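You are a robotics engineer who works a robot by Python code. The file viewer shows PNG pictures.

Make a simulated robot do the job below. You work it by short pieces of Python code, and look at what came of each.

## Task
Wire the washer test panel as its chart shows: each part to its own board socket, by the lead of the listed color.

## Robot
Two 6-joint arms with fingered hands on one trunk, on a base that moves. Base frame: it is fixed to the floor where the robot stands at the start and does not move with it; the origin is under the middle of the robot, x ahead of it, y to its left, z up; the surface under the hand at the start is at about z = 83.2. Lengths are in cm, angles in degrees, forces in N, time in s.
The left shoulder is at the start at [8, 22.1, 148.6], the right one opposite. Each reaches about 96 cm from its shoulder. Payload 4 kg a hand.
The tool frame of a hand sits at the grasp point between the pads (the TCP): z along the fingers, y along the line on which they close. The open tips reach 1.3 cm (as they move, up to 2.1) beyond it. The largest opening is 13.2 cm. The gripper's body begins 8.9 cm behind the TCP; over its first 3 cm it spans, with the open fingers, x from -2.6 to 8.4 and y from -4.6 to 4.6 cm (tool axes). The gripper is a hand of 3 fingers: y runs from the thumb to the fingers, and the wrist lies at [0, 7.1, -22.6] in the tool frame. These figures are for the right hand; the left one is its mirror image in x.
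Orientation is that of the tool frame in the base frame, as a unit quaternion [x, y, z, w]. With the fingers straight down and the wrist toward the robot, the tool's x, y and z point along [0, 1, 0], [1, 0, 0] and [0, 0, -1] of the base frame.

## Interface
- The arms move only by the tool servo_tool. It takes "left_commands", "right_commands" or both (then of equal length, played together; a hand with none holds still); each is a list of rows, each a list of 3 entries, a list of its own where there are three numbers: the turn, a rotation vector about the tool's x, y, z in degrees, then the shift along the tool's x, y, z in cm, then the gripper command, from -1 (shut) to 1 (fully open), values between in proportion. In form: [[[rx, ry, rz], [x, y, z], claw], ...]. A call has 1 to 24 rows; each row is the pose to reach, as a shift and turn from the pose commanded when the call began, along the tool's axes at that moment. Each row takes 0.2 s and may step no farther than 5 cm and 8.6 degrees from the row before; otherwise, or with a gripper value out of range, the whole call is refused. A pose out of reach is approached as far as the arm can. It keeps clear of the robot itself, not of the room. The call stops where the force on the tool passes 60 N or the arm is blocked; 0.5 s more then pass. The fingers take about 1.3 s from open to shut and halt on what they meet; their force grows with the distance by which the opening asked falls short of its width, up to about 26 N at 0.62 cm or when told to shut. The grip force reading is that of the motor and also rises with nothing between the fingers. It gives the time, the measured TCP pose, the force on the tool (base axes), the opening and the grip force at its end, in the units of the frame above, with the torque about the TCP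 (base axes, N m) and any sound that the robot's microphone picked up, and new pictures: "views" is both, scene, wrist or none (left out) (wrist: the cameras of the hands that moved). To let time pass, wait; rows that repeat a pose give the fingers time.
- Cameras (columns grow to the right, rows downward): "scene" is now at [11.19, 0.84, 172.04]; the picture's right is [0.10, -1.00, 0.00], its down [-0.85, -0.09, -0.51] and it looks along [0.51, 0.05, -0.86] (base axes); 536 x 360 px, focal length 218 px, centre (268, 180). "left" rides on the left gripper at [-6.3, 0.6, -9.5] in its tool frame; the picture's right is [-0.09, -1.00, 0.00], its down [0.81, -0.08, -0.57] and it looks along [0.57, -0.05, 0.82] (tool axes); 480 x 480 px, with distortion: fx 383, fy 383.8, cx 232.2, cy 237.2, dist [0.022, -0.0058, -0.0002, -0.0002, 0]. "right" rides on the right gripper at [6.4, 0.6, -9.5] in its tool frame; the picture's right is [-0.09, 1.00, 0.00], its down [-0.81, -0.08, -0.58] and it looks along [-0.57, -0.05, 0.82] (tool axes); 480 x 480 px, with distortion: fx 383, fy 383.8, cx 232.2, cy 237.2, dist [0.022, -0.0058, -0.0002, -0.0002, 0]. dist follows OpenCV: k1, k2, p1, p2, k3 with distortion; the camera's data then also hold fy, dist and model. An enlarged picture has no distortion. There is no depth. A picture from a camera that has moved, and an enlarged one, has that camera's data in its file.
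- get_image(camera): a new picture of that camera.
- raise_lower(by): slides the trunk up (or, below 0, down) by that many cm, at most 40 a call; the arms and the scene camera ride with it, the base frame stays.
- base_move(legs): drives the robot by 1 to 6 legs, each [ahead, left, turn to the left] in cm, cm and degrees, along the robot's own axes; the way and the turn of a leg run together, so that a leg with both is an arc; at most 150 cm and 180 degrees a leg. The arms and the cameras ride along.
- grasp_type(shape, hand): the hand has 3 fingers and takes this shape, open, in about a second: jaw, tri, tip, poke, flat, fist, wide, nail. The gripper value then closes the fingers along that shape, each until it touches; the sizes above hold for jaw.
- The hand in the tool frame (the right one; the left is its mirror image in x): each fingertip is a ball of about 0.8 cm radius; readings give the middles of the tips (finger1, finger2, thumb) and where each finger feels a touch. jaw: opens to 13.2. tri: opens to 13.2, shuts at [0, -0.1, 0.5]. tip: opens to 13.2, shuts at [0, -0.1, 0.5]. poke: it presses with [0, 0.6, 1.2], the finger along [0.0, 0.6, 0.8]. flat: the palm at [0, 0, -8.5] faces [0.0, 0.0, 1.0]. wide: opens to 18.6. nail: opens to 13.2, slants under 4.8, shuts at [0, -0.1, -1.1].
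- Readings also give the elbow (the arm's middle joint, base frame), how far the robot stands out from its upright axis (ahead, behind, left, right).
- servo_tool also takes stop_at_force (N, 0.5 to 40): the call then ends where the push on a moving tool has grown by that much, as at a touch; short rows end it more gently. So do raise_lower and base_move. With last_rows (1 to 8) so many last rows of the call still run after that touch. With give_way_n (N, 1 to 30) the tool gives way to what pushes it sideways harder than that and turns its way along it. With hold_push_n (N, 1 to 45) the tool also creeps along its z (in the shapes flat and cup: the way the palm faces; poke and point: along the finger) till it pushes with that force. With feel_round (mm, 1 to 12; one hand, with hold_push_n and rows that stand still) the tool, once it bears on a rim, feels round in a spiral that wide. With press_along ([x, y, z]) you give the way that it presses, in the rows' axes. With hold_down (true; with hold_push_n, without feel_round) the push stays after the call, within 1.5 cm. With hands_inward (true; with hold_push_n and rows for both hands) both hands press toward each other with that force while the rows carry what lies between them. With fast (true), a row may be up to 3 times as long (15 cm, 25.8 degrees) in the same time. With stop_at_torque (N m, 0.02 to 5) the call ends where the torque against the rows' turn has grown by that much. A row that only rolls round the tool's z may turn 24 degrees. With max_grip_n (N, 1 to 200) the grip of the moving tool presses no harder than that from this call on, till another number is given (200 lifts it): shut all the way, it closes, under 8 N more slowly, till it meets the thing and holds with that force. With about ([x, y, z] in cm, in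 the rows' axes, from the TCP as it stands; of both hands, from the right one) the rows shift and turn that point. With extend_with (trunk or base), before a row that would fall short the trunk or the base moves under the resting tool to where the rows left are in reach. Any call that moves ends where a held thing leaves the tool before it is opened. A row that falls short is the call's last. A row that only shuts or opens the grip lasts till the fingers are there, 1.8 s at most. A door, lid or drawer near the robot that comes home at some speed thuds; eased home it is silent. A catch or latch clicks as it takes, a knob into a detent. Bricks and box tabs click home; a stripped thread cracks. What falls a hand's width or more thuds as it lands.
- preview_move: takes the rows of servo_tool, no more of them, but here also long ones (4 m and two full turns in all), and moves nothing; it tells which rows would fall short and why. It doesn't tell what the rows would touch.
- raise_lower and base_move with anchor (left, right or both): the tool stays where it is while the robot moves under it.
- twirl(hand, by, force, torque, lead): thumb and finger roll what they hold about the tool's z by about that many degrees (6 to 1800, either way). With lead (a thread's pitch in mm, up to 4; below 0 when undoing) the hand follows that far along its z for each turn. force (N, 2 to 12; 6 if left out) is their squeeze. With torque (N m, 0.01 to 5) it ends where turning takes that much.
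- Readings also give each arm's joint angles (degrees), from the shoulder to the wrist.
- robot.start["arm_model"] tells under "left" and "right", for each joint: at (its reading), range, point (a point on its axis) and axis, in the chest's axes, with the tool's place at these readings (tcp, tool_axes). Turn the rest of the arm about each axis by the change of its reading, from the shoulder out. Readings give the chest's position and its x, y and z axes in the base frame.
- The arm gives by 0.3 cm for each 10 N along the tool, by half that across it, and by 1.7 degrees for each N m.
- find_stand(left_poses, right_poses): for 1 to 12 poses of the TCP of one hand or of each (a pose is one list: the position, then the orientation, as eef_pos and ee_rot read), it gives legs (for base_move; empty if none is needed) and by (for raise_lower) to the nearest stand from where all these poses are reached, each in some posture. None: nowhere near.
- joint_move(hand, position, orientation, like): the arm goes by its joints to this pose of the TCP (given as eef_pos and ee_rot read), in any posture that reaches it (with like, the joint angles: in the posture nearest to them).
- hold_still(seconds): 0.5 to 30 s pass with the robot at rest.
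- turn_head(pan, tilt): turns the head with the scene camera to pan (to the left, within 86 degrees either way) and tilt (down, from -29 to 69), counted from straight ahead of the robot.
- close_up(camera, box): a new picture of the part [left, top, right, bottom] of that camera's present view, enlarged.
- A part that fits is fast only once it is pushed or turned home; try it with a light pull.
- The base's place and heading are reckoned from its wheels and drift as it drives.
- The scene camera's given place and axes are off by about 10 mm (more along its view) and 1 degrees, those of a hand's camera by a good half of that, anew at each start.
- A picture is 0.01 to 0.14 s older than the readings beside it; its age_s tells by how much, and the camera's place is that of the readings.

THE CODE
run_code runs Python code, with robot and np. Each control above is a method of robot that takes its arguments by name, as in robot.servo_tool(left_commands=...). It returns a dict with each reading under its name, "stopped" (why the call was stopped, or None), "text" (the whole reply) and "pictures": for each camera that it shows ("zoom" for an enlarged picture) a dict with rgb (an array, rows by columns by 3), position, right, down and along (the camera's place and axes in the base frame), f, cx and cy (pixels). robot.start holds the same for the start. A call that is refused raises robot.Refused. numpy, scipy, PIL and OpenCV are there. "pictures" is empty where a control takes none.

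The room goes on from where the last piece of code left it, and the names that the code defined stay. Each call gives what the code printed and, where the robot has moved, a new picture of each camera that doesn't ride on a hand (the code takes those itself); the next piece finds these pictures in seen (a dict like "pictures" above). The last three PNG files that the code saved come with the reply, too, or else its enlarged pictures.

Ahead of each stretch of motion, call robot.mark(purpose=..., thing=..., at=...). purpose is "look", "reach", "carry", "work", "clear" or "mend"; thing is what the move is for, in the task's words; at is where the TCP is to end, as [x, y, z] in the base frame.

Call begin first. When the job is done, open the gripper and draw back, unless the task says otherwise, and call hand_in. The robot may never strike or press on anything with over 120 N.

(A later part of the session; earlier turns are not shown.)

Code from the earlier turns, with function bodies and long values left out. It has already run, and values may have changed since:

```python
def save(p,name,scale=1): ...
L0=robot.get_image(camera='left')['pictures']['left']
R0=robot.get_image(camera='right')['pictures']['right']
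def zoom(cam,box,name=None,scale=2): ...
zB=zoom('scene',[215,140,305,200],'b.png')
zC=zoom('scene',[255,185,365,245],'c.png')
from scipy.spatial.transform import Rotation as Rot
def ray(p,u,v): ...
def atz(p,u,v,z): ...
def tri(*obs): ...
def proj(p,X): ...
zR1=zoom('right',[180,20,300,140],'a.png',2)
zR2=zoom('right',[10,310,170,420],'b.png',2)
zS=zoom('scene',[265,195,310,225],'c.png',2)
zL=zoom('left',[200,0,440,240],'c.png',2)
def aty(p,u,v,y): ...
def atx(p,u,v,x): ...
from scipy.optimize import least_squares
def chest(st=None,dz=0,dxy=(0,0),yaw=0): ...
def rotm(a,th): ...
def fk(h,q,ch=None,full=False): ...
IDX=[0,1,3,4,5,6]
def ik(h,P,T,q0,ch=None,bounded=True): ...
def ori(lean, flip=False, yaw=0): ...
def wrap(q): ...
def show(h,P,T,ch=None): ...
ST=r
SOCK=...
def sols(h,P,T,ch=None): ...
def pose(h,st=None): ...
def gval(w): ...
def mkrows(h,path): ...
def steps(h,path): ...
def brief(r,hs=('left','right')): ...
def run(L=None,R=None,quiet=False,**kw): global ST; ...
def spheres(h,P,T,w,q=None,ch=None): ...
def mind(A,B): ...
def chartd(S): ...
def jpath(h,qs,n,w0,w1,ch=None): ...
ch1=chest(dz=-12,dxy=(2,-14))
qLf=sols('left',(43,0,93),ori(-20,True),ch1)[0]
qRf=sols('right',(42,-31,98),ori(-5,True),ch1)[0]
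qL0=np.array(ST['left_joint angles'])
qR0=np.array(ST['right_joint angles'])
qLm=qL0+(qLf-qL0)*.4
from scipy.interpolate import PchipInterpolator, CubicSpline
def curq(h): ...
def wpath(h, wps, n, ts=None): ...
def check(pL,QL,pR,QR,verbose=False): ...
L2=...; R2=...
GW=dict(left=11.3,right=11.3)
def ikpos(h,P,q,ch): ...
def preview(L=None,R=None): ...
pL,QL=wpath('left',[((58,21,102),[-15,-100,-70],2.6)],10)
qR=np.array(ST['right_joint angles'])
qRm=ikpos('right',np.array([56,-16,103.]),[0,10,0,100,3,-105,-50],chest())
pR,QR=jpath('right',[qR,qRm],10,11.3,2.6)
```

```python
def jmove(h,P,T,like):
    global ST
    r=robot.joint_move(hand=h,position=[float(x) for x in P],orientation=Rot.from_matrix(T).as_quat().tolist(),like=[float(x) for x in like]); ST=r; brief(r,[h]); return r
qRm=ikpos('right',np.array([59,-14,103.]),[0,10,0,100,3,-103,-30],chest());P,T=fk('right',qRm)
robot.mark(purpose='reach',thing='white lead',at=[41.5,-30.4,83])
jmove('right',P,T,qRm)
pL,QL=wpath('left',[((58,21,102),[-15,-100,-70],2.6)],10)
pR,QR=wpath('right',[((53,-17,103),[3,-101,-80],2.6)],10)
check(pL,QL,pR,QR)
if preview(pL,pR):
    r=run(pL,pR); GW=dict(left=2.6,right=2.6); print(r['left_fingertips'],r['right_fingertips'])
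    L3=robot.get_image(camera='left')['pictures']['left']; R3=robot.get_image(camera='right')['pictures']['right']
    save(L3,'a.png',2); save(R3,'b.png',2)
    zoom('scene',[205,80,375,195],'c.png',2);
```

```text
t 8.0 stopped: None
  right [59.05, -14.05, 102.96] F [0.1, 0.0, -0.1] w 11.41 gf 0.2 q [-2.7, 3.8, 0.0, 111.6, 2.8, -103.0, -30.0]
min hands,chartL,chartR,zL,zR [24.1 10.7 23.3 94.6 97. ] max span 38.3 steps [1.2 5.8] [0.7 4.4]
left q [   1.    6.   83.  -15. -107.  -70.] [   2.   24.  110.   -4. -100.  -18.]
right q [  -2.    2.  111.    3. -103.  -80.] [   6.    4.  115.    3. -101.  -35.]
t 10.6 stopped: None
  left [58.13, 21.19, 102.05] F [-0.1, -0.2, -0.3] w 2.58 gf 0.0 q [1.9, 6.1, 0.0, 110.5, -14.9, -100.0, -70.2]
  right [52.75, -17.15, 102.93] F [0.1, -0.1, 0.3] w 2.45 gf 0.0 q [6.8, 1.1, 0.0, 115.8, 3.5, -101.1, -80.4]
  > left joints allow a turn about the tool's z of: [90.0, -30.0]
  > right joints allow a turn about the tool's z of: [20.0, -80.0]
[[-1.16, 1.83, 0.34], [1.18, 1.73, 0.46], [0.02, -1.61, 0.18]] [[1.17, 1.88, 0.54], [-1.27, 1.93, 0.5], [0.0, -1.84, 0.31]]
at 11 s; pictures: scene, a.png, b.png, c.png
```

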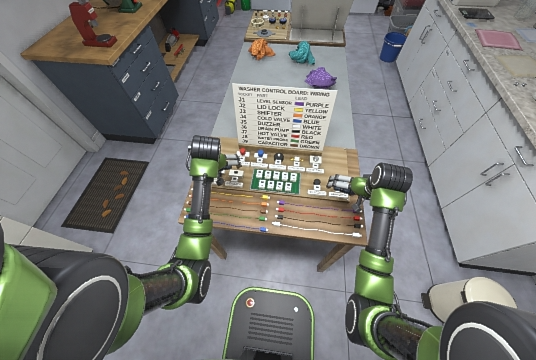

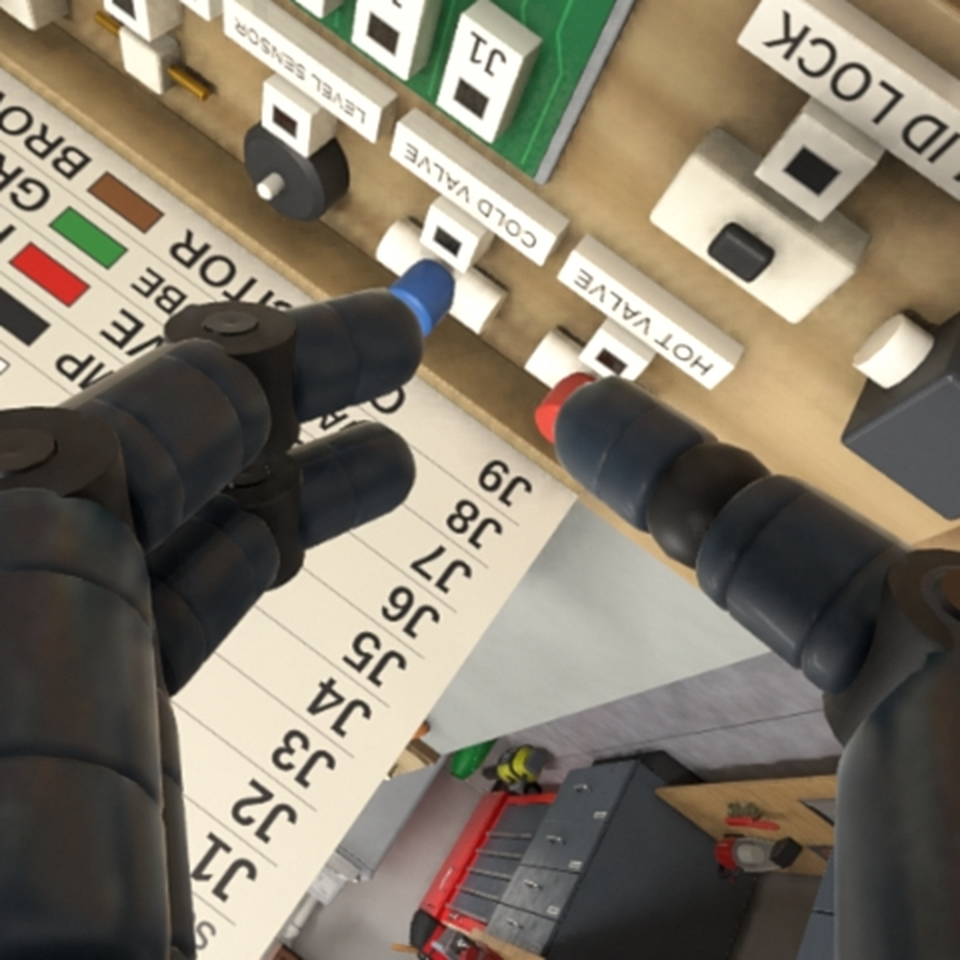

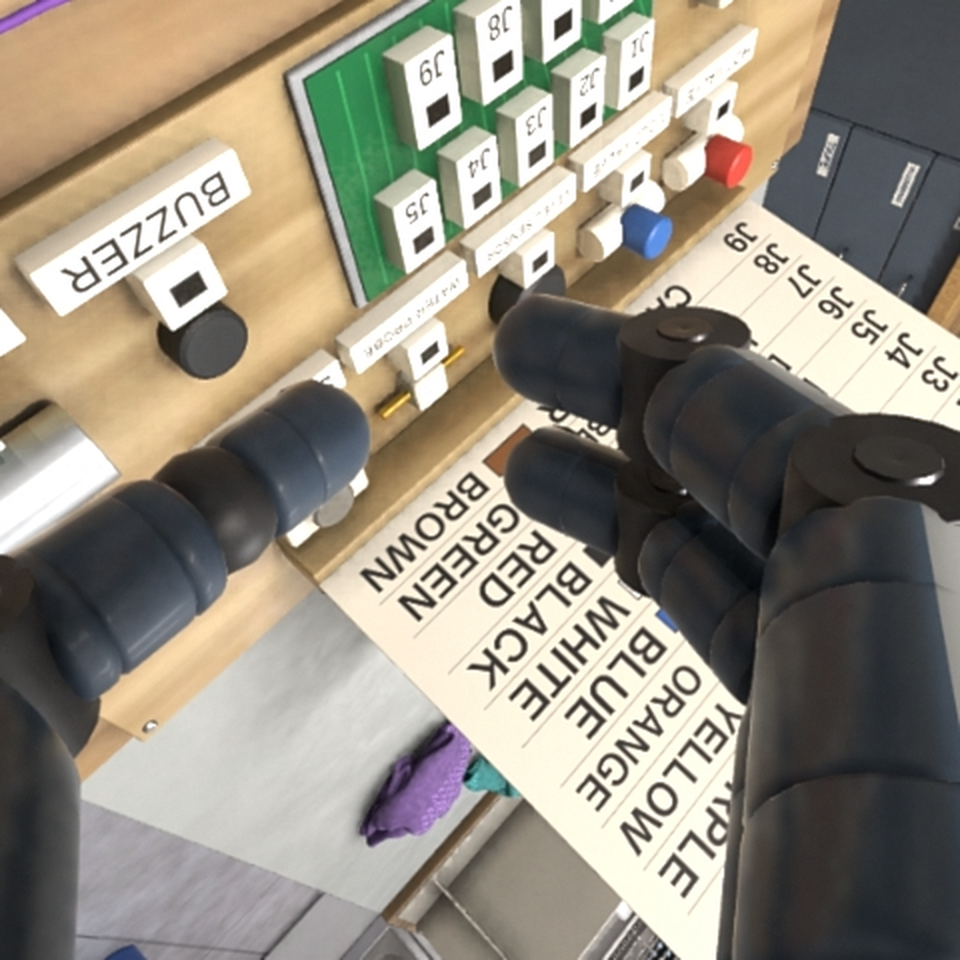

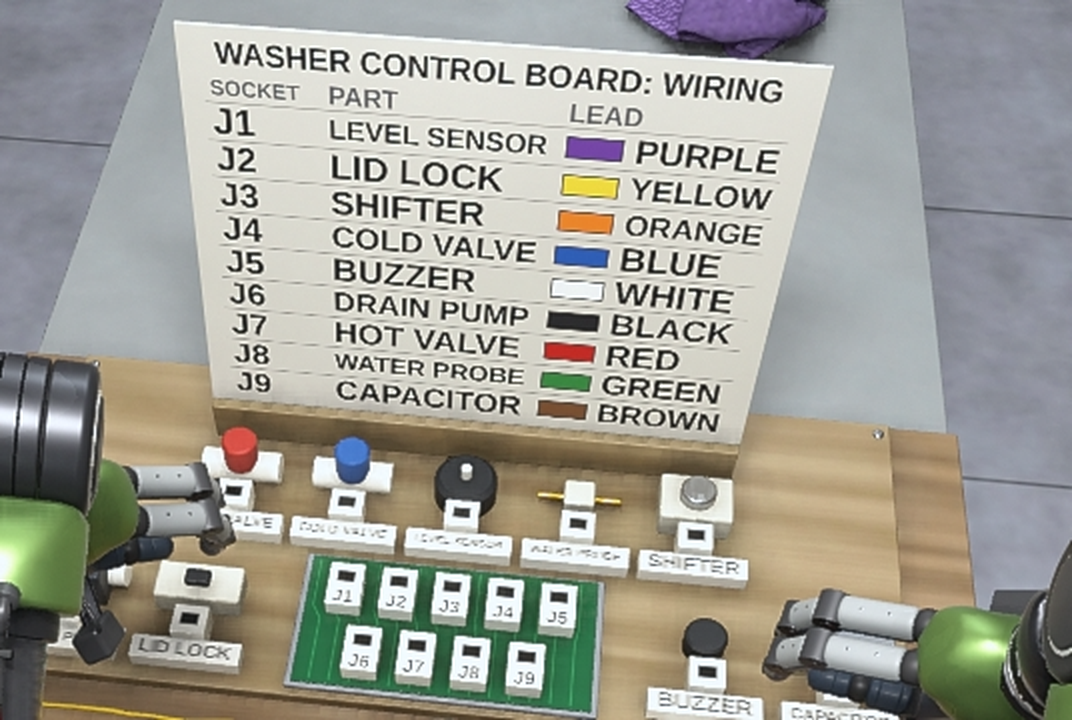

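```python
def toolray(p,h,u,v,st=None):
    P,T=pose(h,st);o,d=ray(p,u,v);return T.T@(o-P),T.T@d
def atxt(p,h,u,v,x,st=None):
    o,d=toolray(p,h,u,v,st);return o+d*(x-o[0])/d[0]
S3=dict(ST)
print('f1 tip',atxt(R3,'right',555/2,348/2,1.17),'dip cap',atxt(R3,'right',683/2,328/2,2.1),'pip cap',atxt(R3,'right',897/2,456/2,2.3), 'mid link',atxt(R3,'right',735/2,435/2,1.2))
print('f2 tip',atxt(R3,'right',550/2,472/2,-1.27),'dip cap',atxt(R3,'right',668/2,482/2,-0.3))
print('thumb tip',atxt(R3,'right',316/2,432/2,0),'dip',atxt(R3,'right',215/2,510/2,0),'mid',atxt(R3,'right',100/2,580/2,0))
P,T=pose('right')
for t in ST['right_fingertips']: print(t,proj(R3,P+T@np.array(t))*2)
P,T=pose('left')
for t in ST['left_fingertips']: print(t,proj(L3,P+T@np.array(t))*2)
zF=zoom('scene',[170,160,290,245],'a.png',2)
zG=zoom('scene',[310,160,400,220],'b.png',2)
zL3=zoom('left',[300,0,480,280],'c.png',2)
```

```text
f1 tip [1.17 1.75 0.81] dip cap [ 2.1   3.14 -0.86] pip cap [ 2.3   4.12 -4.06] mid link [ 1.2   3.55 -1.89]
f2 tip [-1.27  1.64  1.16] dip cap [-0.3   3.14 -0.68]
thumb tip [ 0.   -2.04  0.96] dip [ 0.   -3.17 -0.92] mid [ 0.   -4.28 -2.21]
[1.17, 1.88, 0.54] [566.06 355.45]
[-1.27, 1.93, 0.5] [572.18 494.26]
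[0.0, -1.84, 0.31] [322.66 453.67]
[-1.16, 1.83, 0.34] [352.23 384.17]
[1.18, 1.73, 0.46] [358.14 508.78]
[0.02, -1.61, 0.18] [576.43 476.17]
at 11 s; pictures: a.png, b.png, c.png
```

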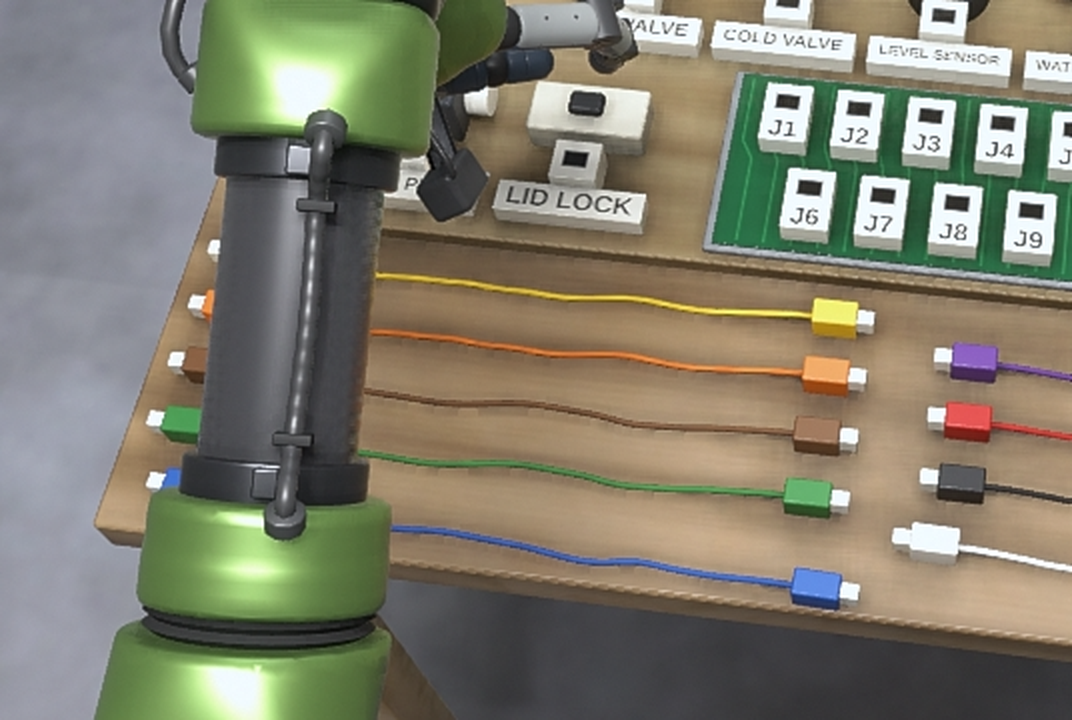

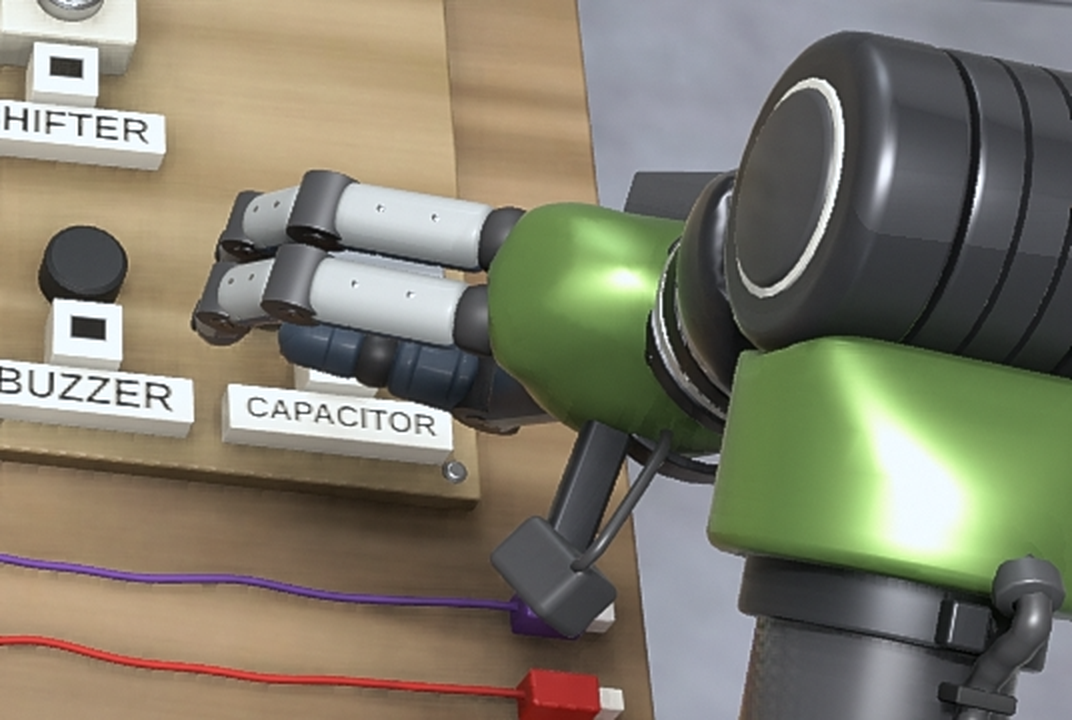

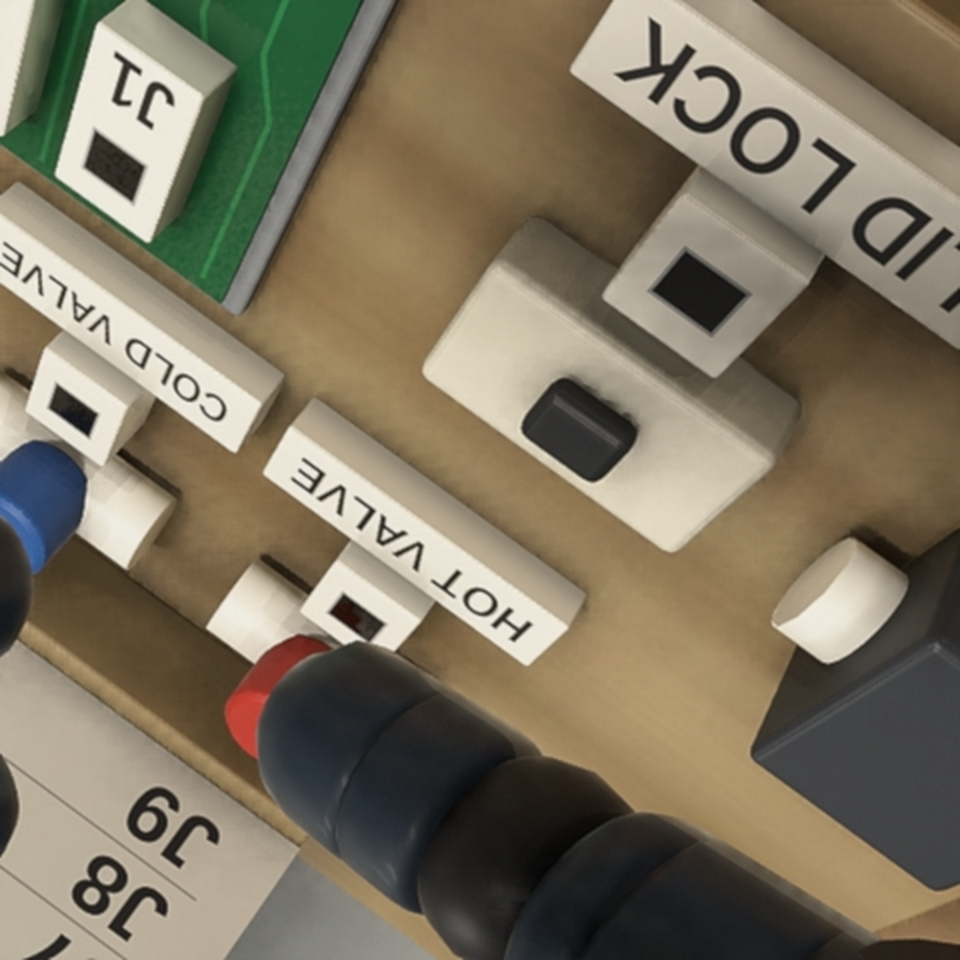

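```python
from scipy import ndimage as ndi
def blob(p,u,v,rad=6,show=False):
    g=np.asarray(p['rgb']).astype(float).mean(2);H,W=g.shape
    u0,v0=int(round(u)),int(round(v));R=int(rad*3.2)
    a,b,c,d=max(0,v0-R),min(H,v0+R+1),max(0,u0-R),min(W,u0+R+1);w=g[a:b,c:d]
    ws=ndi.uniform_filter(w,3);yy,xx=np.mgrid[a:b,c:d];near=(xx-u)**2+(yy-v)**2<=rad**2
    if not near.any(): return None
    k=np.argmin(np.where(near,ws,1e9));lo=ws.flat[k];hi=np.percentile(w,80)
    if hi-lo<50: return None
    lab,n=ndi.label(w<lo+(hi-lo)*.45);m=lab==lab.flat[k]
    if lab.flat[k]==0 or m[0].any() or m[-1].any() or m[:,0].any() or m[:,-1].any(): return None
    m=ndi.binary_fill_holes(m)
    return np.array([xx[m].mean(),yy[m].mean()]),int(m.sum())
OBS=[] # (cam, picture, name, uv)
def addobs(cam,p,d,rad=5,sc=2):
    for n,(u,v) in d.items():
        b=blob(p,u/sc,v/sc,rad)
        if b is None: print('miss',cam,n);continue
        OBS.append((cam,p,n,b[0]))
addobs('left',L0,dict(hot=(657,243)),8);addobs('left',L2,dict(hot=(643,248)),8)
addobs('left',L3,dict(hot=(609,360),cold=(447,240),level=(284,119),J1=(471,99),J2=(382,33),lid=(813,170)),6)
addobs('right',R0,dict(J5=(499,156),water=(743,167),shifter=(714,435),buzz=(383,483),cap=(416,658)),8)
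addobs('right',R2,dict(J5=(544,155),water=(782,187),shifter=(733,455),buzz=(397,479),cap=(413,664)),8)
addobs('right',R3,dict(J5=(424,238),J4=(483,195),J3=(537,153),J2=(588,113),J1=(635,77),J9=(438,108),J8=(504,65),J7=(563,25),buzz=(188,290),water=(431,354),level=(541,260),cold=(636,179),hot=(723,108)),5)
addobs('scene',zB,dict(hot=(318,224),cold=(534,244),level=(752,265),lid=(233,467),J1=(533,386),J2=(633,396),J3=(734,406),J4=(836,417),J6=(565,508),J7=(667,519),J8=(771,529),J9=(876,541)),5)
zH=zoom('scene',[250,145,360,205],'a.png',2)
print(zH['rgb'].shape)
def fix(p,d):
    q=dict(p);A=np.array([p['right'],p['down'],p['along']],float).T
    q['position']=np.array(p['position'])+A@d[:3];A=A@Rot.from_rotvec(np.radians(d[3:6])).as_matrix()
    q['right'],q['down'],q['along']=A.T;return q
CAL=dict(left=np.zeros(6),right=np.zeros(6),scene=np.zeros(6))
PT={k:np.array(v+(84.5,)) for k,v in SOCK.items()}
def ba(verbose=True):
    names=sorted({o[2] for o in OBS})
    def unpack(x):
        return dict(left=x[:6],right=x[6:12],scene=x[12:18]),{n:np.r_[x[19+2*i:21+2*i],x[18]] for i,n in enumerate(names)}
    def f(x):
        c,p=unpack(x);r=[]
        for cam,pic,n,uv in OBS:
            e=(proj(fix(pic,c[cam]),p[n])-uv)/pic['f']*np.linalg.norm(p[n]-pic['position']);r+=list(e/.05)
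        return np.r_[r,x[:3]/.4,x[3:6]/.6,x[6:9]/.4,x[9:12]/.6,x[12:15]/1.0,x[15:18]/1]
    x0=np.r_[CAL['left'],CAL['right'],CAL['scene'],PT['J5'][2],np.concatenate([PT[n][:2] for n in names])]
    s=least_squares(f,x0,loss='soft_l1',f_scale=2);c,p=unpack(s.x);CAL.update(c);PT.update(p)
    sd=np.sqrt(np.diag(np.linalg.inv(s.jac.T@s.jac)))
    if verbose:
        print(CAL,'sd',sd[:21]);print({k:np.round(v,2).tolist() for k,v in p.items()})
        e=np.linalg.norm(s.fun[:2*len(OBS)].reshape(-1,2),axis=1)*.05;print('res cm',np.round(e,2))
ba()
```

```text
miss left hot
(360, 536, 3)
{'left': array([-0.08,  0.38, -0.19,  0.07, -0.19,  0.12]), 'right': array([ 0.6 ,  0.11, -0.09,  0.34, -0.53, -0.04]), 'scene': array([-0.25, -0.3 ,  1.7 ,  0.26, -1.28, -1.04])} sd [0.21 0.21 0.21 0.38 0.36 0.34 0.1  0.2  0.19 0.15 0.19 0.19 0.76 0.71 0.53 0.41 0.42 0.2  0.14 0.06 0.07]
{'J1': [67.04, 12.89, 85.33], 'J2': [67.06, 8.91, 85.33], 'J3': [67.05, 4.96, 85.33], 'J4': [67.07, 0.96, 85.33], 'J5': [67.06, -3.04, 85.33], 'J6': [61.7, 10.91, 85.33], 'J7': [61.71, 6.92, 85.33], 'J8': [61.72, 2.95, 85.33], 'J9': [61.72, -1.01, 85.33], 'buzz': [62.0, -13.93, 85.33], 'cap': [62.0, -23.27, 85.33], 'cold': [73.88, 13.86, 85.33], 'hot': [73.88, 22.78, 85.33], 'level': [73.89, 4.94, 85.33], 'lid': [62.0, 23.79, 85.33], 'shifter': [73.87, -12.93, 85.33], 'water': [73.89, -4.02, 85.33]}
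res cm [0.03 0.04 0.01 0.   0.01 0.01 0.01 0.01 0.02 0.   0.01 0.   0.02 0.03 0.   0.02 0.   0.01 0.01 0.03 0.02 0.01 0.   0.01 0.01 0.02 0.01 0.01 0.01 0.01 0.01
 0.01 0.01 0.01 0.01 0.01 0.02 0.01 0.   0.01 0.01 0.  ]
at 11 s; pictures: a.png
```

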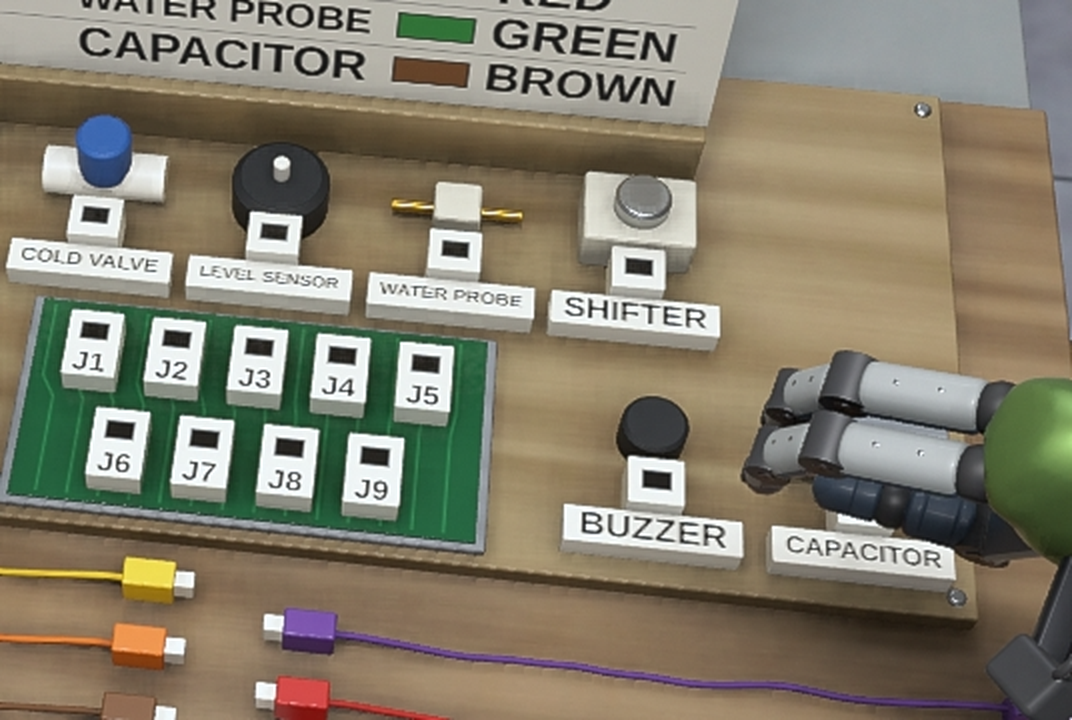

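```python
def C(p,cam): return fix(p,CAL[cam])
def T2(*o): 
    X,e=tri(*[(C(p,c),u/2,v/2) for p,c,u,v in o]); return np.round(X,2),round(max(e),2)
print('red top',T2((zL,'left',252,458),(zB,'scene',329,128),(R3,'right',737,164)))
print('blue top',T2((zH,'scene',103,136),(R3,'right',651,238)))
print('level nipple',T2((zH,'scene',281,162),(L3,'left',264,189)))
print('drain corner',T2((L0,'left',713,655),(L2,'left',766,654)),T2((L0,'left',775,498),(L2,'left',815,487),(L3,'left',843,440))) 
print('drain top corner a',T2((L0,'left',745,567),(L2,'left',779,546),(zL3,'left',753,752)))
print('drain top corner b',T2((L0,'left',920,622),(zL3,'left',937,648)))
print('purple far top',T2((zC,'scene',989,318),(zR2,'right',772,522)),'red far top',T2((zC,'scene',995,390),(zR2,'right',580,532)),'black',T2((zC,'scene',1002,464),(zR2,'right',389,544)))
for zt in (83.7,84.0):
    p=C(zR2,'right');Pq=[atz(p,u/2,v/2,zt) for u,v in [(527,492),(600,490),(632,574),(563,574)]]
    print(zt,np.array(Pq), aty(p,626/2,411/2,Pq[1][1]))
p=C(zS,'scene')
Pq=[atz(p,u/2,v/2,83.9) for u,v in [(323,309),(453,320),(449,381),(318,368)]];print(np.array(Pq),atx(p,443/2,421/2,Pq[2][0]))
print('nose',[atz(p,u/2,v/2,83.6) for u,v in [(271,323),(320,326),(318,361),(269,358)]])
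p=C(zR1,'right');print('hole',[atz(p,u/2,v/2,85.33) for u,v in [(486,373),(617,359),(628,550),(501,563),(476,365),(637,558)]])
```

```text
red top (array([77.22, 22.76, 87.19]), 0.09)
blue top (array([77.62, 13.95, 86.8 ]), 0.03)
level nipple (array([77.27,  4.92, 86.49]), 0.05)
drain corner (array([68.37, 35.78, 86.49]), 0.03) (array([68.24, 29.97, 85.95]), 1.25)
drain top corner a (array([68.37, 31.05, 86.93]), 0.26)
drain top corner b (array([63.63, 30.91, 87.04]), 0.02)
purple far top (array([ 53.66, -30.95,  83.59]), 0.03) red far top (array([ 50.29, -30.93,  83.6 ]), 0.04) black (array([ 46.92, -30.92,  83.66]), 0.03)
83.7 [[ 49.77 -29.7   83.7 ]
 [ 51.03 -29.75  83.7 ]
 [ 50.94 -32.08  83.7 ]
 [ 49.73 -31.98  83.7 ]] [ 51.04 -29.75  82.07]
84.0 [[ 49.98 -29.31  84.  ]
 [ 51.22 -29.36  84.  ]
 [ 51.13 -31.66  84.  ]
 [ 49.94 -31.57  84.  ]] [ 51.23 -29.36  82.39]
[[50.75  2.33 83.9 ]
 [50.82 -0.03 83.9 ]
 [49.62 -0.06 83.9 ]
 [49.59  2.3  83.9 ]] [49.62 -0.05 82.05]
nose [array([50.49,  3.24, 83.6 ]), array([50.54,  2.35, 83.6 ]), array([49.85,  2.32, 83.6 ]), array([49.8,  3.2, 83.6])]
hole [array([66.64, -2.45, 85.33]), array([67.55, -2.44, 85.33]), array([67.55, -3.72, 85.33]), array([66.64, -3.72, 85.33]), array([66.57, -2.39, 85.33]), array([67.61, -3.78, 85.33])]
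at 11 s; pictures: none, as the robot has not moved
```

```python
TZ=82.0;SZ=85.33
def gori(h,lean,flip,roll=25.):
    # the pinching finger is the one that is lower at pick-up (hand leaning inward)
    T=ori(lean,flip); s=(1 if h=='right' else -1)*(1 if flip else -1)
    return T@rotm([0,0,1],np.radians(s*roll))
for flip in (True,False):
    T=gori('left',-45,flip);print(flip,'tool y',T[:,1])
def tab(flip,a,dx,dz,roll):
    ch=chest(dz=dz,dxy=(dx,0));o=[]
    for P,l in [((42,16.5,83),-a),((56,16.5,83),-a),((42,26,83),-a),((56,6,83),-a),((45,16.5,92),0),((62,11.5,87),90-a),((74,7,87),90-a),((62,22,87),90-a),((67,-3,87),90-a)]:
        T=gori('left',l,flip,roll)
        q,e=ik('left',np.array(P,float),T,[0,10,0,80,-30,-70,-150 if flip else 0],ch,False);q=wrap(q)
        if q[5]>0:q=wrap(q+[0,0,0,0,180,-2*q[5],180])
        o.append(f'{q[3]:.0f}/{q[4]:.0f}/{q[5]:.0f}/{q[6]:.0f}'+('!' if e>.3 else ''))
    print(flip,a,dx,dz,roll,'  '.join(o))
for roll in (25,-25):
  for dz in (0,-10,-20): tab(True,50,0,dz,roll)
for roll in (25,-25):
  for dx,dz in ((0,0),(8,0),(8,8),(14,0)): tab(False,40,dx,dz,roll)
```

```text
True tool y [-0.91 -0.3  -0.3 ]
False tool y [ 0.91 -0.3  -0.3 ]
True 50 0 0 25 64/-73/-88/-114  18/-81/-75/-100  74/-77/-76/-119  12/-75/-76/-97!  112/-26/-72/-138  68/24/-50/-154  12/33/-25/-164!  64/31/-54/-168  47/13/-38/-136
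True 50 0 -10 25 88/-73/-93/-132  64/-74/-81/-130  96/-74/-81/-136  42/-73/-88/-120  125/-25/-88/-146  86/20/-66/-146  51/19/-52/-146  83/27/-69/-159  70/10/-57/-131
True 50 0 -20 25 105/-75/-98/-148  83/-73/-86/-147  113/-72/-86/-152  67/-74/-94/-139  135/-25/-105/-154  98/18/-80/-141  68/16/-68/-140  95/25/-83/-152  83/8/-72/-128
True 50 0 0 -25 80/-47/-69/-170  54/-48/-57/-173  87/-45/-58/179  29/-53/-59/-157  113/14/-65/158  57/70/-55/129  12/88/-41/106!  49/70/-65/122  36/78/-38/125
True 50 0 -10 -25 100/-43/-81/177  78/-42/-71/172  107/-40/-71/166  64/-45/-75/-177  127/13/-82/162  79/60/-63/149  41/67/-51/137  73/63/-73/141  65/55/-47/155
True 50 0 -20 -25 115/-43/-93/166  93/-39/-84/161  122/-37/-84/156  81/-43/-87/171  136/13/-101/167  93/54/-72/163  63/55/-61/157  88/60/-80/156  81/46/-58/171
False 40 0 0 25 50/-26/-130/13  12/-28/-108/13!  61/-38/-127/-0  12/-21/-108/19!  91/-14/-139/-21  12/22/-96/-48!  12/24/-84/-39!  12/15/-97/-56!  12/30/-86/-35!
False 40 8 0 25 68/-21/-137/17  20/-25/-117/17  76/-36/-132/1  12/-16/-114/25!  105/-12/-141/-18  45/23/-113/-45  12/25/-91/-43!  35/15/-112/-57  12/30/-92/-39!
False 40 8 8 25 38/-16/-118/25  12/-24/-101/19!  52/-30/-117/12  12/-15/-102/24!  91/-9/-128/-15  12/21/-89/-52!  12/24/-80/-42!  12/13/-91/-60!  12/30/-80/-39!
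False 40 14 0 25 77/-14/-139/24  50/-26/-130/13  85/-32/-134/6  12/-12/-117/30  113/-9/-142/-14  64/24/-120/-43  12/24/-96/-46!  58/14/-122/-57  46/32/-106/-31
False 40 0 0 -25 67/-2/-119/61  12/-5/-95/56!  73/-11/-119/47  12/1/-93/63!  92/25/-134/41  12/47/-106/-5!  12/52/-92/1!  12/40/-110/-11!  12/57/-92/3!
False 40 8 0 -25 82/2/-122/67  51/-4/-114/59  87/-9/-121/50  28/4/-104/69  106/27/-136/43  12/45/-113/-10!  12/51/-100/-1!  12/36/-117/-16!  12/57/-99/1!
False 40 8 8 -25 61/2/-107/66  12/-3/-87/59!  68/-8/-107/53  12/4/-85/65!  93/22/-123/36  12/44/-101/-12!  12/50/-89/-4!  12/35/-105/-17!  12/57/-88/-2!
False 40 14 0 -25 90/6/-122/73  67/-2/-119/61  95/-7/-121/54  53/6/-114/73  115/27/-135/43  49/51/-125/3  12/50/-105/-4!  37/38/-129/-11  26/59/-107/5
at 11 s; pictures: none, as the robot has not moved
```

```python
def gori(h,lean,roll=25.,yaw=0):
    T=ori(lean,True,yaw); s=(-1 if h=='right' else 1)
    return T@rotm([0,0,1],np.radians(s*roll))
print(gori('left',-45)[:,1],gori('right',45)[:,1])
p=C(zH,'scene');print('panel edge',atz(p,5/2,512/2,83.2),atz(p,975/2,620/2,83.2))
p=C(zF,'scene')
for n,(u,v) in dict(yel=(836,312),ora=(827,370),bro=(818,429),gre=(809,490),blu=(817,581),pur=(975,356),red=(969,415),bla=(962,477),whi=(935,536)).items(): print(n,atz(p,u/2,v/2,83.6))
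for n,(u,v) in dict(yel=(209,246),ora=(190,299),bro=(170,356),gre=(150,415),blu=(149,478)).items(): print(n,'outer nose',atz(p,u/2,v/2,83.4))
print('table corner',atz(p,95/2,525/2,82))
def caps(h,yt):
    sx=1 if h=='right' else -1;L={}
    for n,x in(('spare',1.2*sx),('pinch',-1.2*sx)):
        L[n]=[((x,yt,.5),.8),((x,yt+1.35,-1.1),.85),((x,4.0,-4.2),.95),((x,2.6,-9),1.05)]
    L['thumb']=[((0,-yt,.3),.82),((0,-yt-1.25,-1.3),.9),((0,-4.6,-3.6),1.1),((0,-3,-8.5),1.2)]
    out={}
    for n,l in L.items():
        pts=[]
        for (a,ra),(b,rb) in zip(l[:-1],l[1:]):
            for s in np.linspace(0,1,9): pts.append(np.r_[np.array(a)*(1-s)+np.array(b)*s,ra*(1-s)+rb*s])
        out[n]=np.array(pts)
    out['cam']=np.array([[sx*7,.6,-10.3,1.7]]);out['body']=np.array([[0,0,-11.5,4.0]])
    return out
def boxd(X,lo,hi):
    c=(np.array(lo)+hi)/2;e=(np.array(hi)-lo)/2;q=np.abs(X[:,:3]-c)-e
    return (np.linalg.norm(np.maximum(q,0),axis=1)+np.minimum(q.max(1),0)-X[:,3]).min()
def PC(h): return np.array([-.6 if h=='right' else .6,0,.4])
def world(h,T,G,yt):
    return {n:np.c_[(T@(v[:,:3]-PC(h)).T).T+G,v[:,3]] for n,v in caps(h,yt).items()}
# right hand, plug centred at x=0, nose to -y, shoulder at y=0, body y 0..2.4, table z=0
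print('pick: a s0 | table(th,pinch) | far nb thumb | near nb pinch, spare | own plug spare | panel')
for a in (35,40,45,50,55,60):
  for s0 in (1.5,1.9):
    T=gori('right',a);W=world('right',T,np.array([0,s0,1.0]),1.5);Wc=world('right',T,np.array([0,s0,1.0]),1.1)
    print(a,s0,'|',*[f'{(W[n][:,2]-W[n][:,3]).min():.2f}' for n in('thumb','pinch')],'|',f"{boxd(W['thumb'],(2.8,0,0),(4,2.4,1.6)):.2f}",'|',*[f"{boxd(W[n],(-4,0,0),(-2.8,2.4,1.6)):.2f}" for n in('pinch','spare')],'|',f"{boxd(Wc['spare'],(-.6,0,0),(.6,2.4,1.6)):.2f}",'|',f"{boxd(W['thumb'],(2.5,-9,0),(20,20,1.2)):.2f}")
print('insert: a s0 | socket top spare | side plug | near row plug | far row plug | valve | pump | camera height')
for a in (35,40,45,50,55,60):
  for s0 in (1.5,1.9):
    T=gori('right',a-90);W=world('right',T,np.array([0,-.2,s0]),1.3);A=np.vstack([W[n] for n in('thumb','pinch','spare')])
    cyl=(np.linalg.norm(np.c_[np.maximum(np.hypot(A[:,0]-3.5,A[:,1])-1.3,0),np.maximum(A[:,2]-1.7,0)],axis=1)-A[:,3]).min()
    print(a,s0,'|',f"{boxd(A,(-2.4,-1.25,-2),(1.2,1.25,0)):.2f} {boxd(A,(-2.4,-5.25,-2),(1.2,-2.75,0)):.2f}",'|',f"{boxd(A,(-.6,-4.8,0),(.6,-3.2,2.4)):.2f}",'|',f"{boxd(A,(-5.95,-8,0),(-4.75,8,2.4)):.2f}",'|',f"{boxd(A,(4.75,-8,0),(5.95,8,2.4)):.2f}",'|',f'{cyl:.2f}','|',f"{boxd(A,(1.6,-2.4,-2),(6.4,2.4,1.7)):.2f}",'|',W['cam'][0,:3])
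```

```text
[-0.91  0.3   0.3 ] [-0.91 -0.3   0.3 ]
panel edge [57.86 15.85 83.2 ] [ 57.68 -28.65  83.2 ]
yel [55.33  8.64 83.6 ]
ora [51.96  8.66 83.6 ]
bro [48.64  8.67 83.6 ]
gre [45.34  8.67 83.6 ]
blu [40.76  7.63 83.6 ]
pur [53.68  1.14 83.6 ]
red [50.34  1.14 83.6 ]
bla [46.96  1.17 83.6 ]
whi [43.73  2.19 83.6 ]
yel outer nose [55.29 42.86 83.4 ]
ora outer nose [52.04 42.88 83.4 ]
bro outer nose [48.68 42.88 83.4 ]
gre outer nose [45.32 42.84 83.4 ]
blu outer nose [42.   41.78 83.4 ]
table corner [39.71 44.33 82.  ]
pick: a s0 | table(th,pinch) | far nb thumb | near nb pinch, spare | own plug spare | panel
35 1.5 | 0.21 0.17 | -0.42 | -0.25 1.33 | -0.21 | -0.40
35 1.9 | 0.21 0.17 | -0.19 | -0.25 1.32 | -0.28 | -0.40
40 1.5 | 0.20 0.18 | -0.42 | -0.27 1.40 | -0.11 | -0.46
40 1.9 | 0.20 0.18 | -0.16 | -0.27 1.40 | -0.13 | -0.46
45 1.5 | 0.19 0.19 | -0.38 | -0.28 1.48 | 0.01 | -0.54
45 1.9 | 0.19 0.19 | -0.13 | -0.28 1.48 | 0.01 | -0.54
50 1.5 | 0.18 0.20 | -0.35 | -0.30 1.56 | 0.14 | -0.61
50 1.9 | 0.18 0.20 | -0.11 | -0.30 1.56 | 0.14 | -0.61
55 1.5 | 0.16 0.22 | -0.33 | -0.32 1.63 | 0.26 | -0.73
55 1.9 | 0.16 0.22 | -0.10 | -0.32 1.63 | 0.26 | -0.73
60 1.5 | 0.15 0.23 | -0.32 | -0.36 1.68 | 0.37 | -0.83
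60 1.9 | 0.15 0.23 | -0.09 | -0.34 1.68 | 0.37 | -0.83
insert: a s0 | socket top spare | side plug | near row plug | far row plug | valve | pump | camera height
35 1.5 | -0.68 -0.79 | 0.11 | 0.23 | 0.98 | -0.25 | -0.79 | [  2.67 -13.06   1.79]
35 1.9 | -0.67 -0.41 | 0.11 | 0.52 | 1.26 | -0.03 | -0.51 | [  2.67 -13.06   2.19]
40 1.5 | -0.52 -0.63 | 0.04 | 0.48 | 1.07 | -0.24 | -0.78 | [  2.67 -12.99   2.91]
40 1.9 | -0.48 -0.25 | 0.04 | 0.75 | 1.36 | -0.03 | -0.50 | [  2.67 -12.99   3.31]
45 1.5 | -0.38 -0.47 | -0.02 | 0.68 | 1.15 | -0.24 | -0.76 | [  2.67 -12.82   4.02]
45 1.9 | -0.29 -0.10 | -0.02 | 0.92 | 1.43 | -0.02 | -0.50 | [  2.67 -12.82   4.42]
50 1.5 | -0.24 -0.33 | -0.08 | 0.83 | 1.22 | -0.24 | -0.75 | [  2.67 -12.55   5.11]
50 1.9 | -0.10 0.02 | -0.08 | 1.05 | 1.49 | -0.02 | -0.49 | [  2.67 -12.55   5.51]
55 1.5 | -0.10 -0.20 | -0.12 | 0.95 | 1.26 | -0.24 | -0.74 | [  2.67 -12.19   6.17]
55 1.9 | 0.08 0.13 | -0.12 | 1.15 | 1.54 | -0.02 | -0.49 | [  2.67 -12.19   6.57]
60 1.5 | 0.05 -0.10 | -0.16 | 1.04 | 1.30 | -0.24 | -0.73 | [  2.67 -11.73   7.2 ]
60 1.9 | 0.27 0.21 | -0.16 | 1.23 | 1.56 | -0.01 | -0.49 | [  2.67 -11.73   7.6 ]
at 11 s; pictures: none, as the robot has not moved
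```

```python
def qfor(h,P,T,ch=None,q0=(0,10,0,90,10,-75,160)):
    q,e=ik(h,np.array(P,float),T,q0,ch,False);return q,e
def tab(a,dx,dz):
    ch=chest(dz=dz,dxy=(dx,0));o=[]
    for P,l in [((42,16.5,83),-a),((42,15,88),-a),((56,16.5,83),-a),((45,14,87),0),((62,11.5,87),90-a),((74,5,87),90-a),((62,18,87),90-a),((67,0,87),90-a),((58,12,97),90-a)]:
        q,e=qfor('left',P,gori('left',l),ch)
        o.append(f'{q[3]:.0f}/{q[4]:.0f}/{q[5]:.0f}/{q[6]:.0f}'+('!' if e>.3 else ''))
    print(a,dx,dz,'  '.join(o))
for dx in (-8,0):
  for dz in (-15,-20,-25,-30): tab(55,dx,dz)
r=robot.get_image(camera='right');print(r['text'])
```

```text
55 -8 -15 93/-46/-82/168  99/-46/-89/164  64/-45/-71/169  113/11/-80/164  69/53/-63/153  12/68/-42/128!  66/56/-68/148  51/51/-50/154  91/48/-76/168
55 -8 -20 101/-45/-88/162  105/-46/-95/158  73/-43/-77/163  118/11/-88/166  76/50/-68/160  12/64/-46/134  73/53/-73/155  60/46/-56/162  95/47/-81/173
55 -8 -25 107/-45/-94/157  110/-47/-100/152  80/-42/-83/157  122/11/-97/168  81/48/-73/165  36/53/-55/152  79/52/-77/161  66/43/-61/168  98/46/-86/178
55 -8 -30 112/-46/-99/151  114/-48/-106/146  85/-42/-88/152  125/12/-105/169  85/47/-78/171  44/48/-60/160  83/51/-81/166  71/41/-66/174  99/46/-90/183
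55 0 -15 105/-47/-88/172  110/-48/-95/167  83/-45/-78/167  126/10/-81/166  89/51/-68/158  57/52/-55/153  87/54/-74/153  77/45/-56/165  108/48/-81/172
55 0 -20 112/-47/-94/166  116/-49/-101/161  90/-44/-84/161  132/10/-90/168  95/49/-73/165  65/48/-60/160  93/53/-78/159  83/42/-62/171  112/47/-86/177
55 0 -25 118/-48/-100/159  122/-50/-106/154  96/-44/-89/156  136/10/-100/170  100/47/-78/170  71/45/-65/166  98/52/-83/165  89/39/-67/176  115/47/-91/183
55 0 -30 123/-49/-105/153  126/-52/-112/147  101/-44/-95/151  139/11/-110/171  104/46/-83/176  75/43/-70/171  102/51/-87/171  92/38/-73/181  116/47/-96/188
taken
at 11 s; pictures: none, as the robot has not moved
```

```python
def stand_chest(bx,by,cz):
    Cc,p=chest(); b=ST['robot x, y, heading']
    return Cc,p+np.array([bx-b[0],by-b[1],cz-p[2]])
BX,BY,CZ=-6,-12,126.5
ch1=stand_chest(BX,BY,CZ);off=chest()[1]-ch1[1];print(off)
PLf=np.array([43.7,-1.5,90.]);PRf=np.array([43,-30,93.])
qLf,e=qfor('left',PLf,gori('left',-45),ch1);qRf,e2=qfor('right',PRf,gori('right',0),ch1);print(qLf,e,qRf,e2)
GW=dict(left=13.2,right=13.2)
pL,QL=wpath('left',[((54,21,107),[-20,-90,60],4),(PLf+off,qLf[4:],1.7)],36,ts=[.55,1])
pR,QR=wpath('right',[((52,-22,108),[6,-90,55],4),(PRf+off,qRf[4:],1.7)],36,ts=[.55,1])
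check(pL,QL,pR,QR);print(preview(pL,pR))
```

```text
[ 6.02 11.81 21.93]
[ -35.74   15.26    0.    110.02  -39.53 -101.87  159.38] 2.973842384713292e-09 [  -1.67   11.35    0.    131.56   15.25 -104.89  165.71] 9.990400367986963e-12
min hands,chartL,chartR,zL,zR [ 5.6 24.4 29.8 97.1 96.7] max span 43.1 steps [1.  6.4] [0.7 7.3]
left q [ -36.   -9.  110.  -40. -102.  -63.] [  2.  15. 121. -15. -90. 159.]
right q [  -9.  -14.  117.    3. -105.  -74.] [  7.  11. 133.  15. -90. 166.]
True
at 11 s; pictures: scene
```

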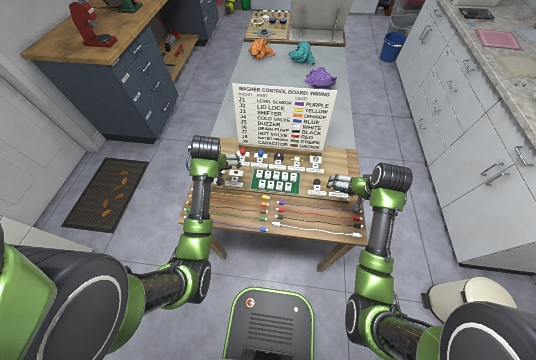

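```python
robot.mark(purpose='reach',thing='white lead',at=[43.7,2.2,83.3])
ST=robot.grasp_type(shape='jaw',hand='left');ST=robot.grasp_type(shape='jaw',hand='right')
r=run(pL,pR);GW=dict(left=1.7,right=1.7);print(r['left_fingertips'],r['right_fingertips'])
def pics(tag=None):
    a=robot.get_image(camera='left')['pictures']['left'];b=robot.get_image(camera='right')['pictures']['right'];return a,b
L4,R4=pics();S4=dict(ST);save(L4,'a.png',2);save(R4,'b.png',2)
zF2=zoom('scene',[170,140,380,260],'c.png',2)
```

```text
t 21.6 stopped: None
  left [49.67, 10.24, 111.85] F [-0.5, 0.1, -0.1] w 1.63 gf 0.1 q [-36.4, 14.8, 0.0, 110.4, -40.2, -101.9, 159.6]
  right [49.26, -18.13, 114.78] F [-0.1, -0.2, -0.4] w 1.92 gf 0.0 q [-1.4, 11.1, 0.0, 131.9, 15.5, -104.8, 165.9]
  > left joints allow a turn about the tool's z of: [30.0, -10.0]
  > right joints allow a turn about the tool's z of: [0.0, -30.0]
[[-1.16, 1.74, 0.58], [1.26, 1.66, 0.67], [-0.06, -1.74, 0.36]] [[1.24, 1.52, 0.48], [-1.24, 1.59, 0.58], [-0.03, -1.78, 0.39]]
at 22 s; pictures: scene, a.png, b.png, c.png
```

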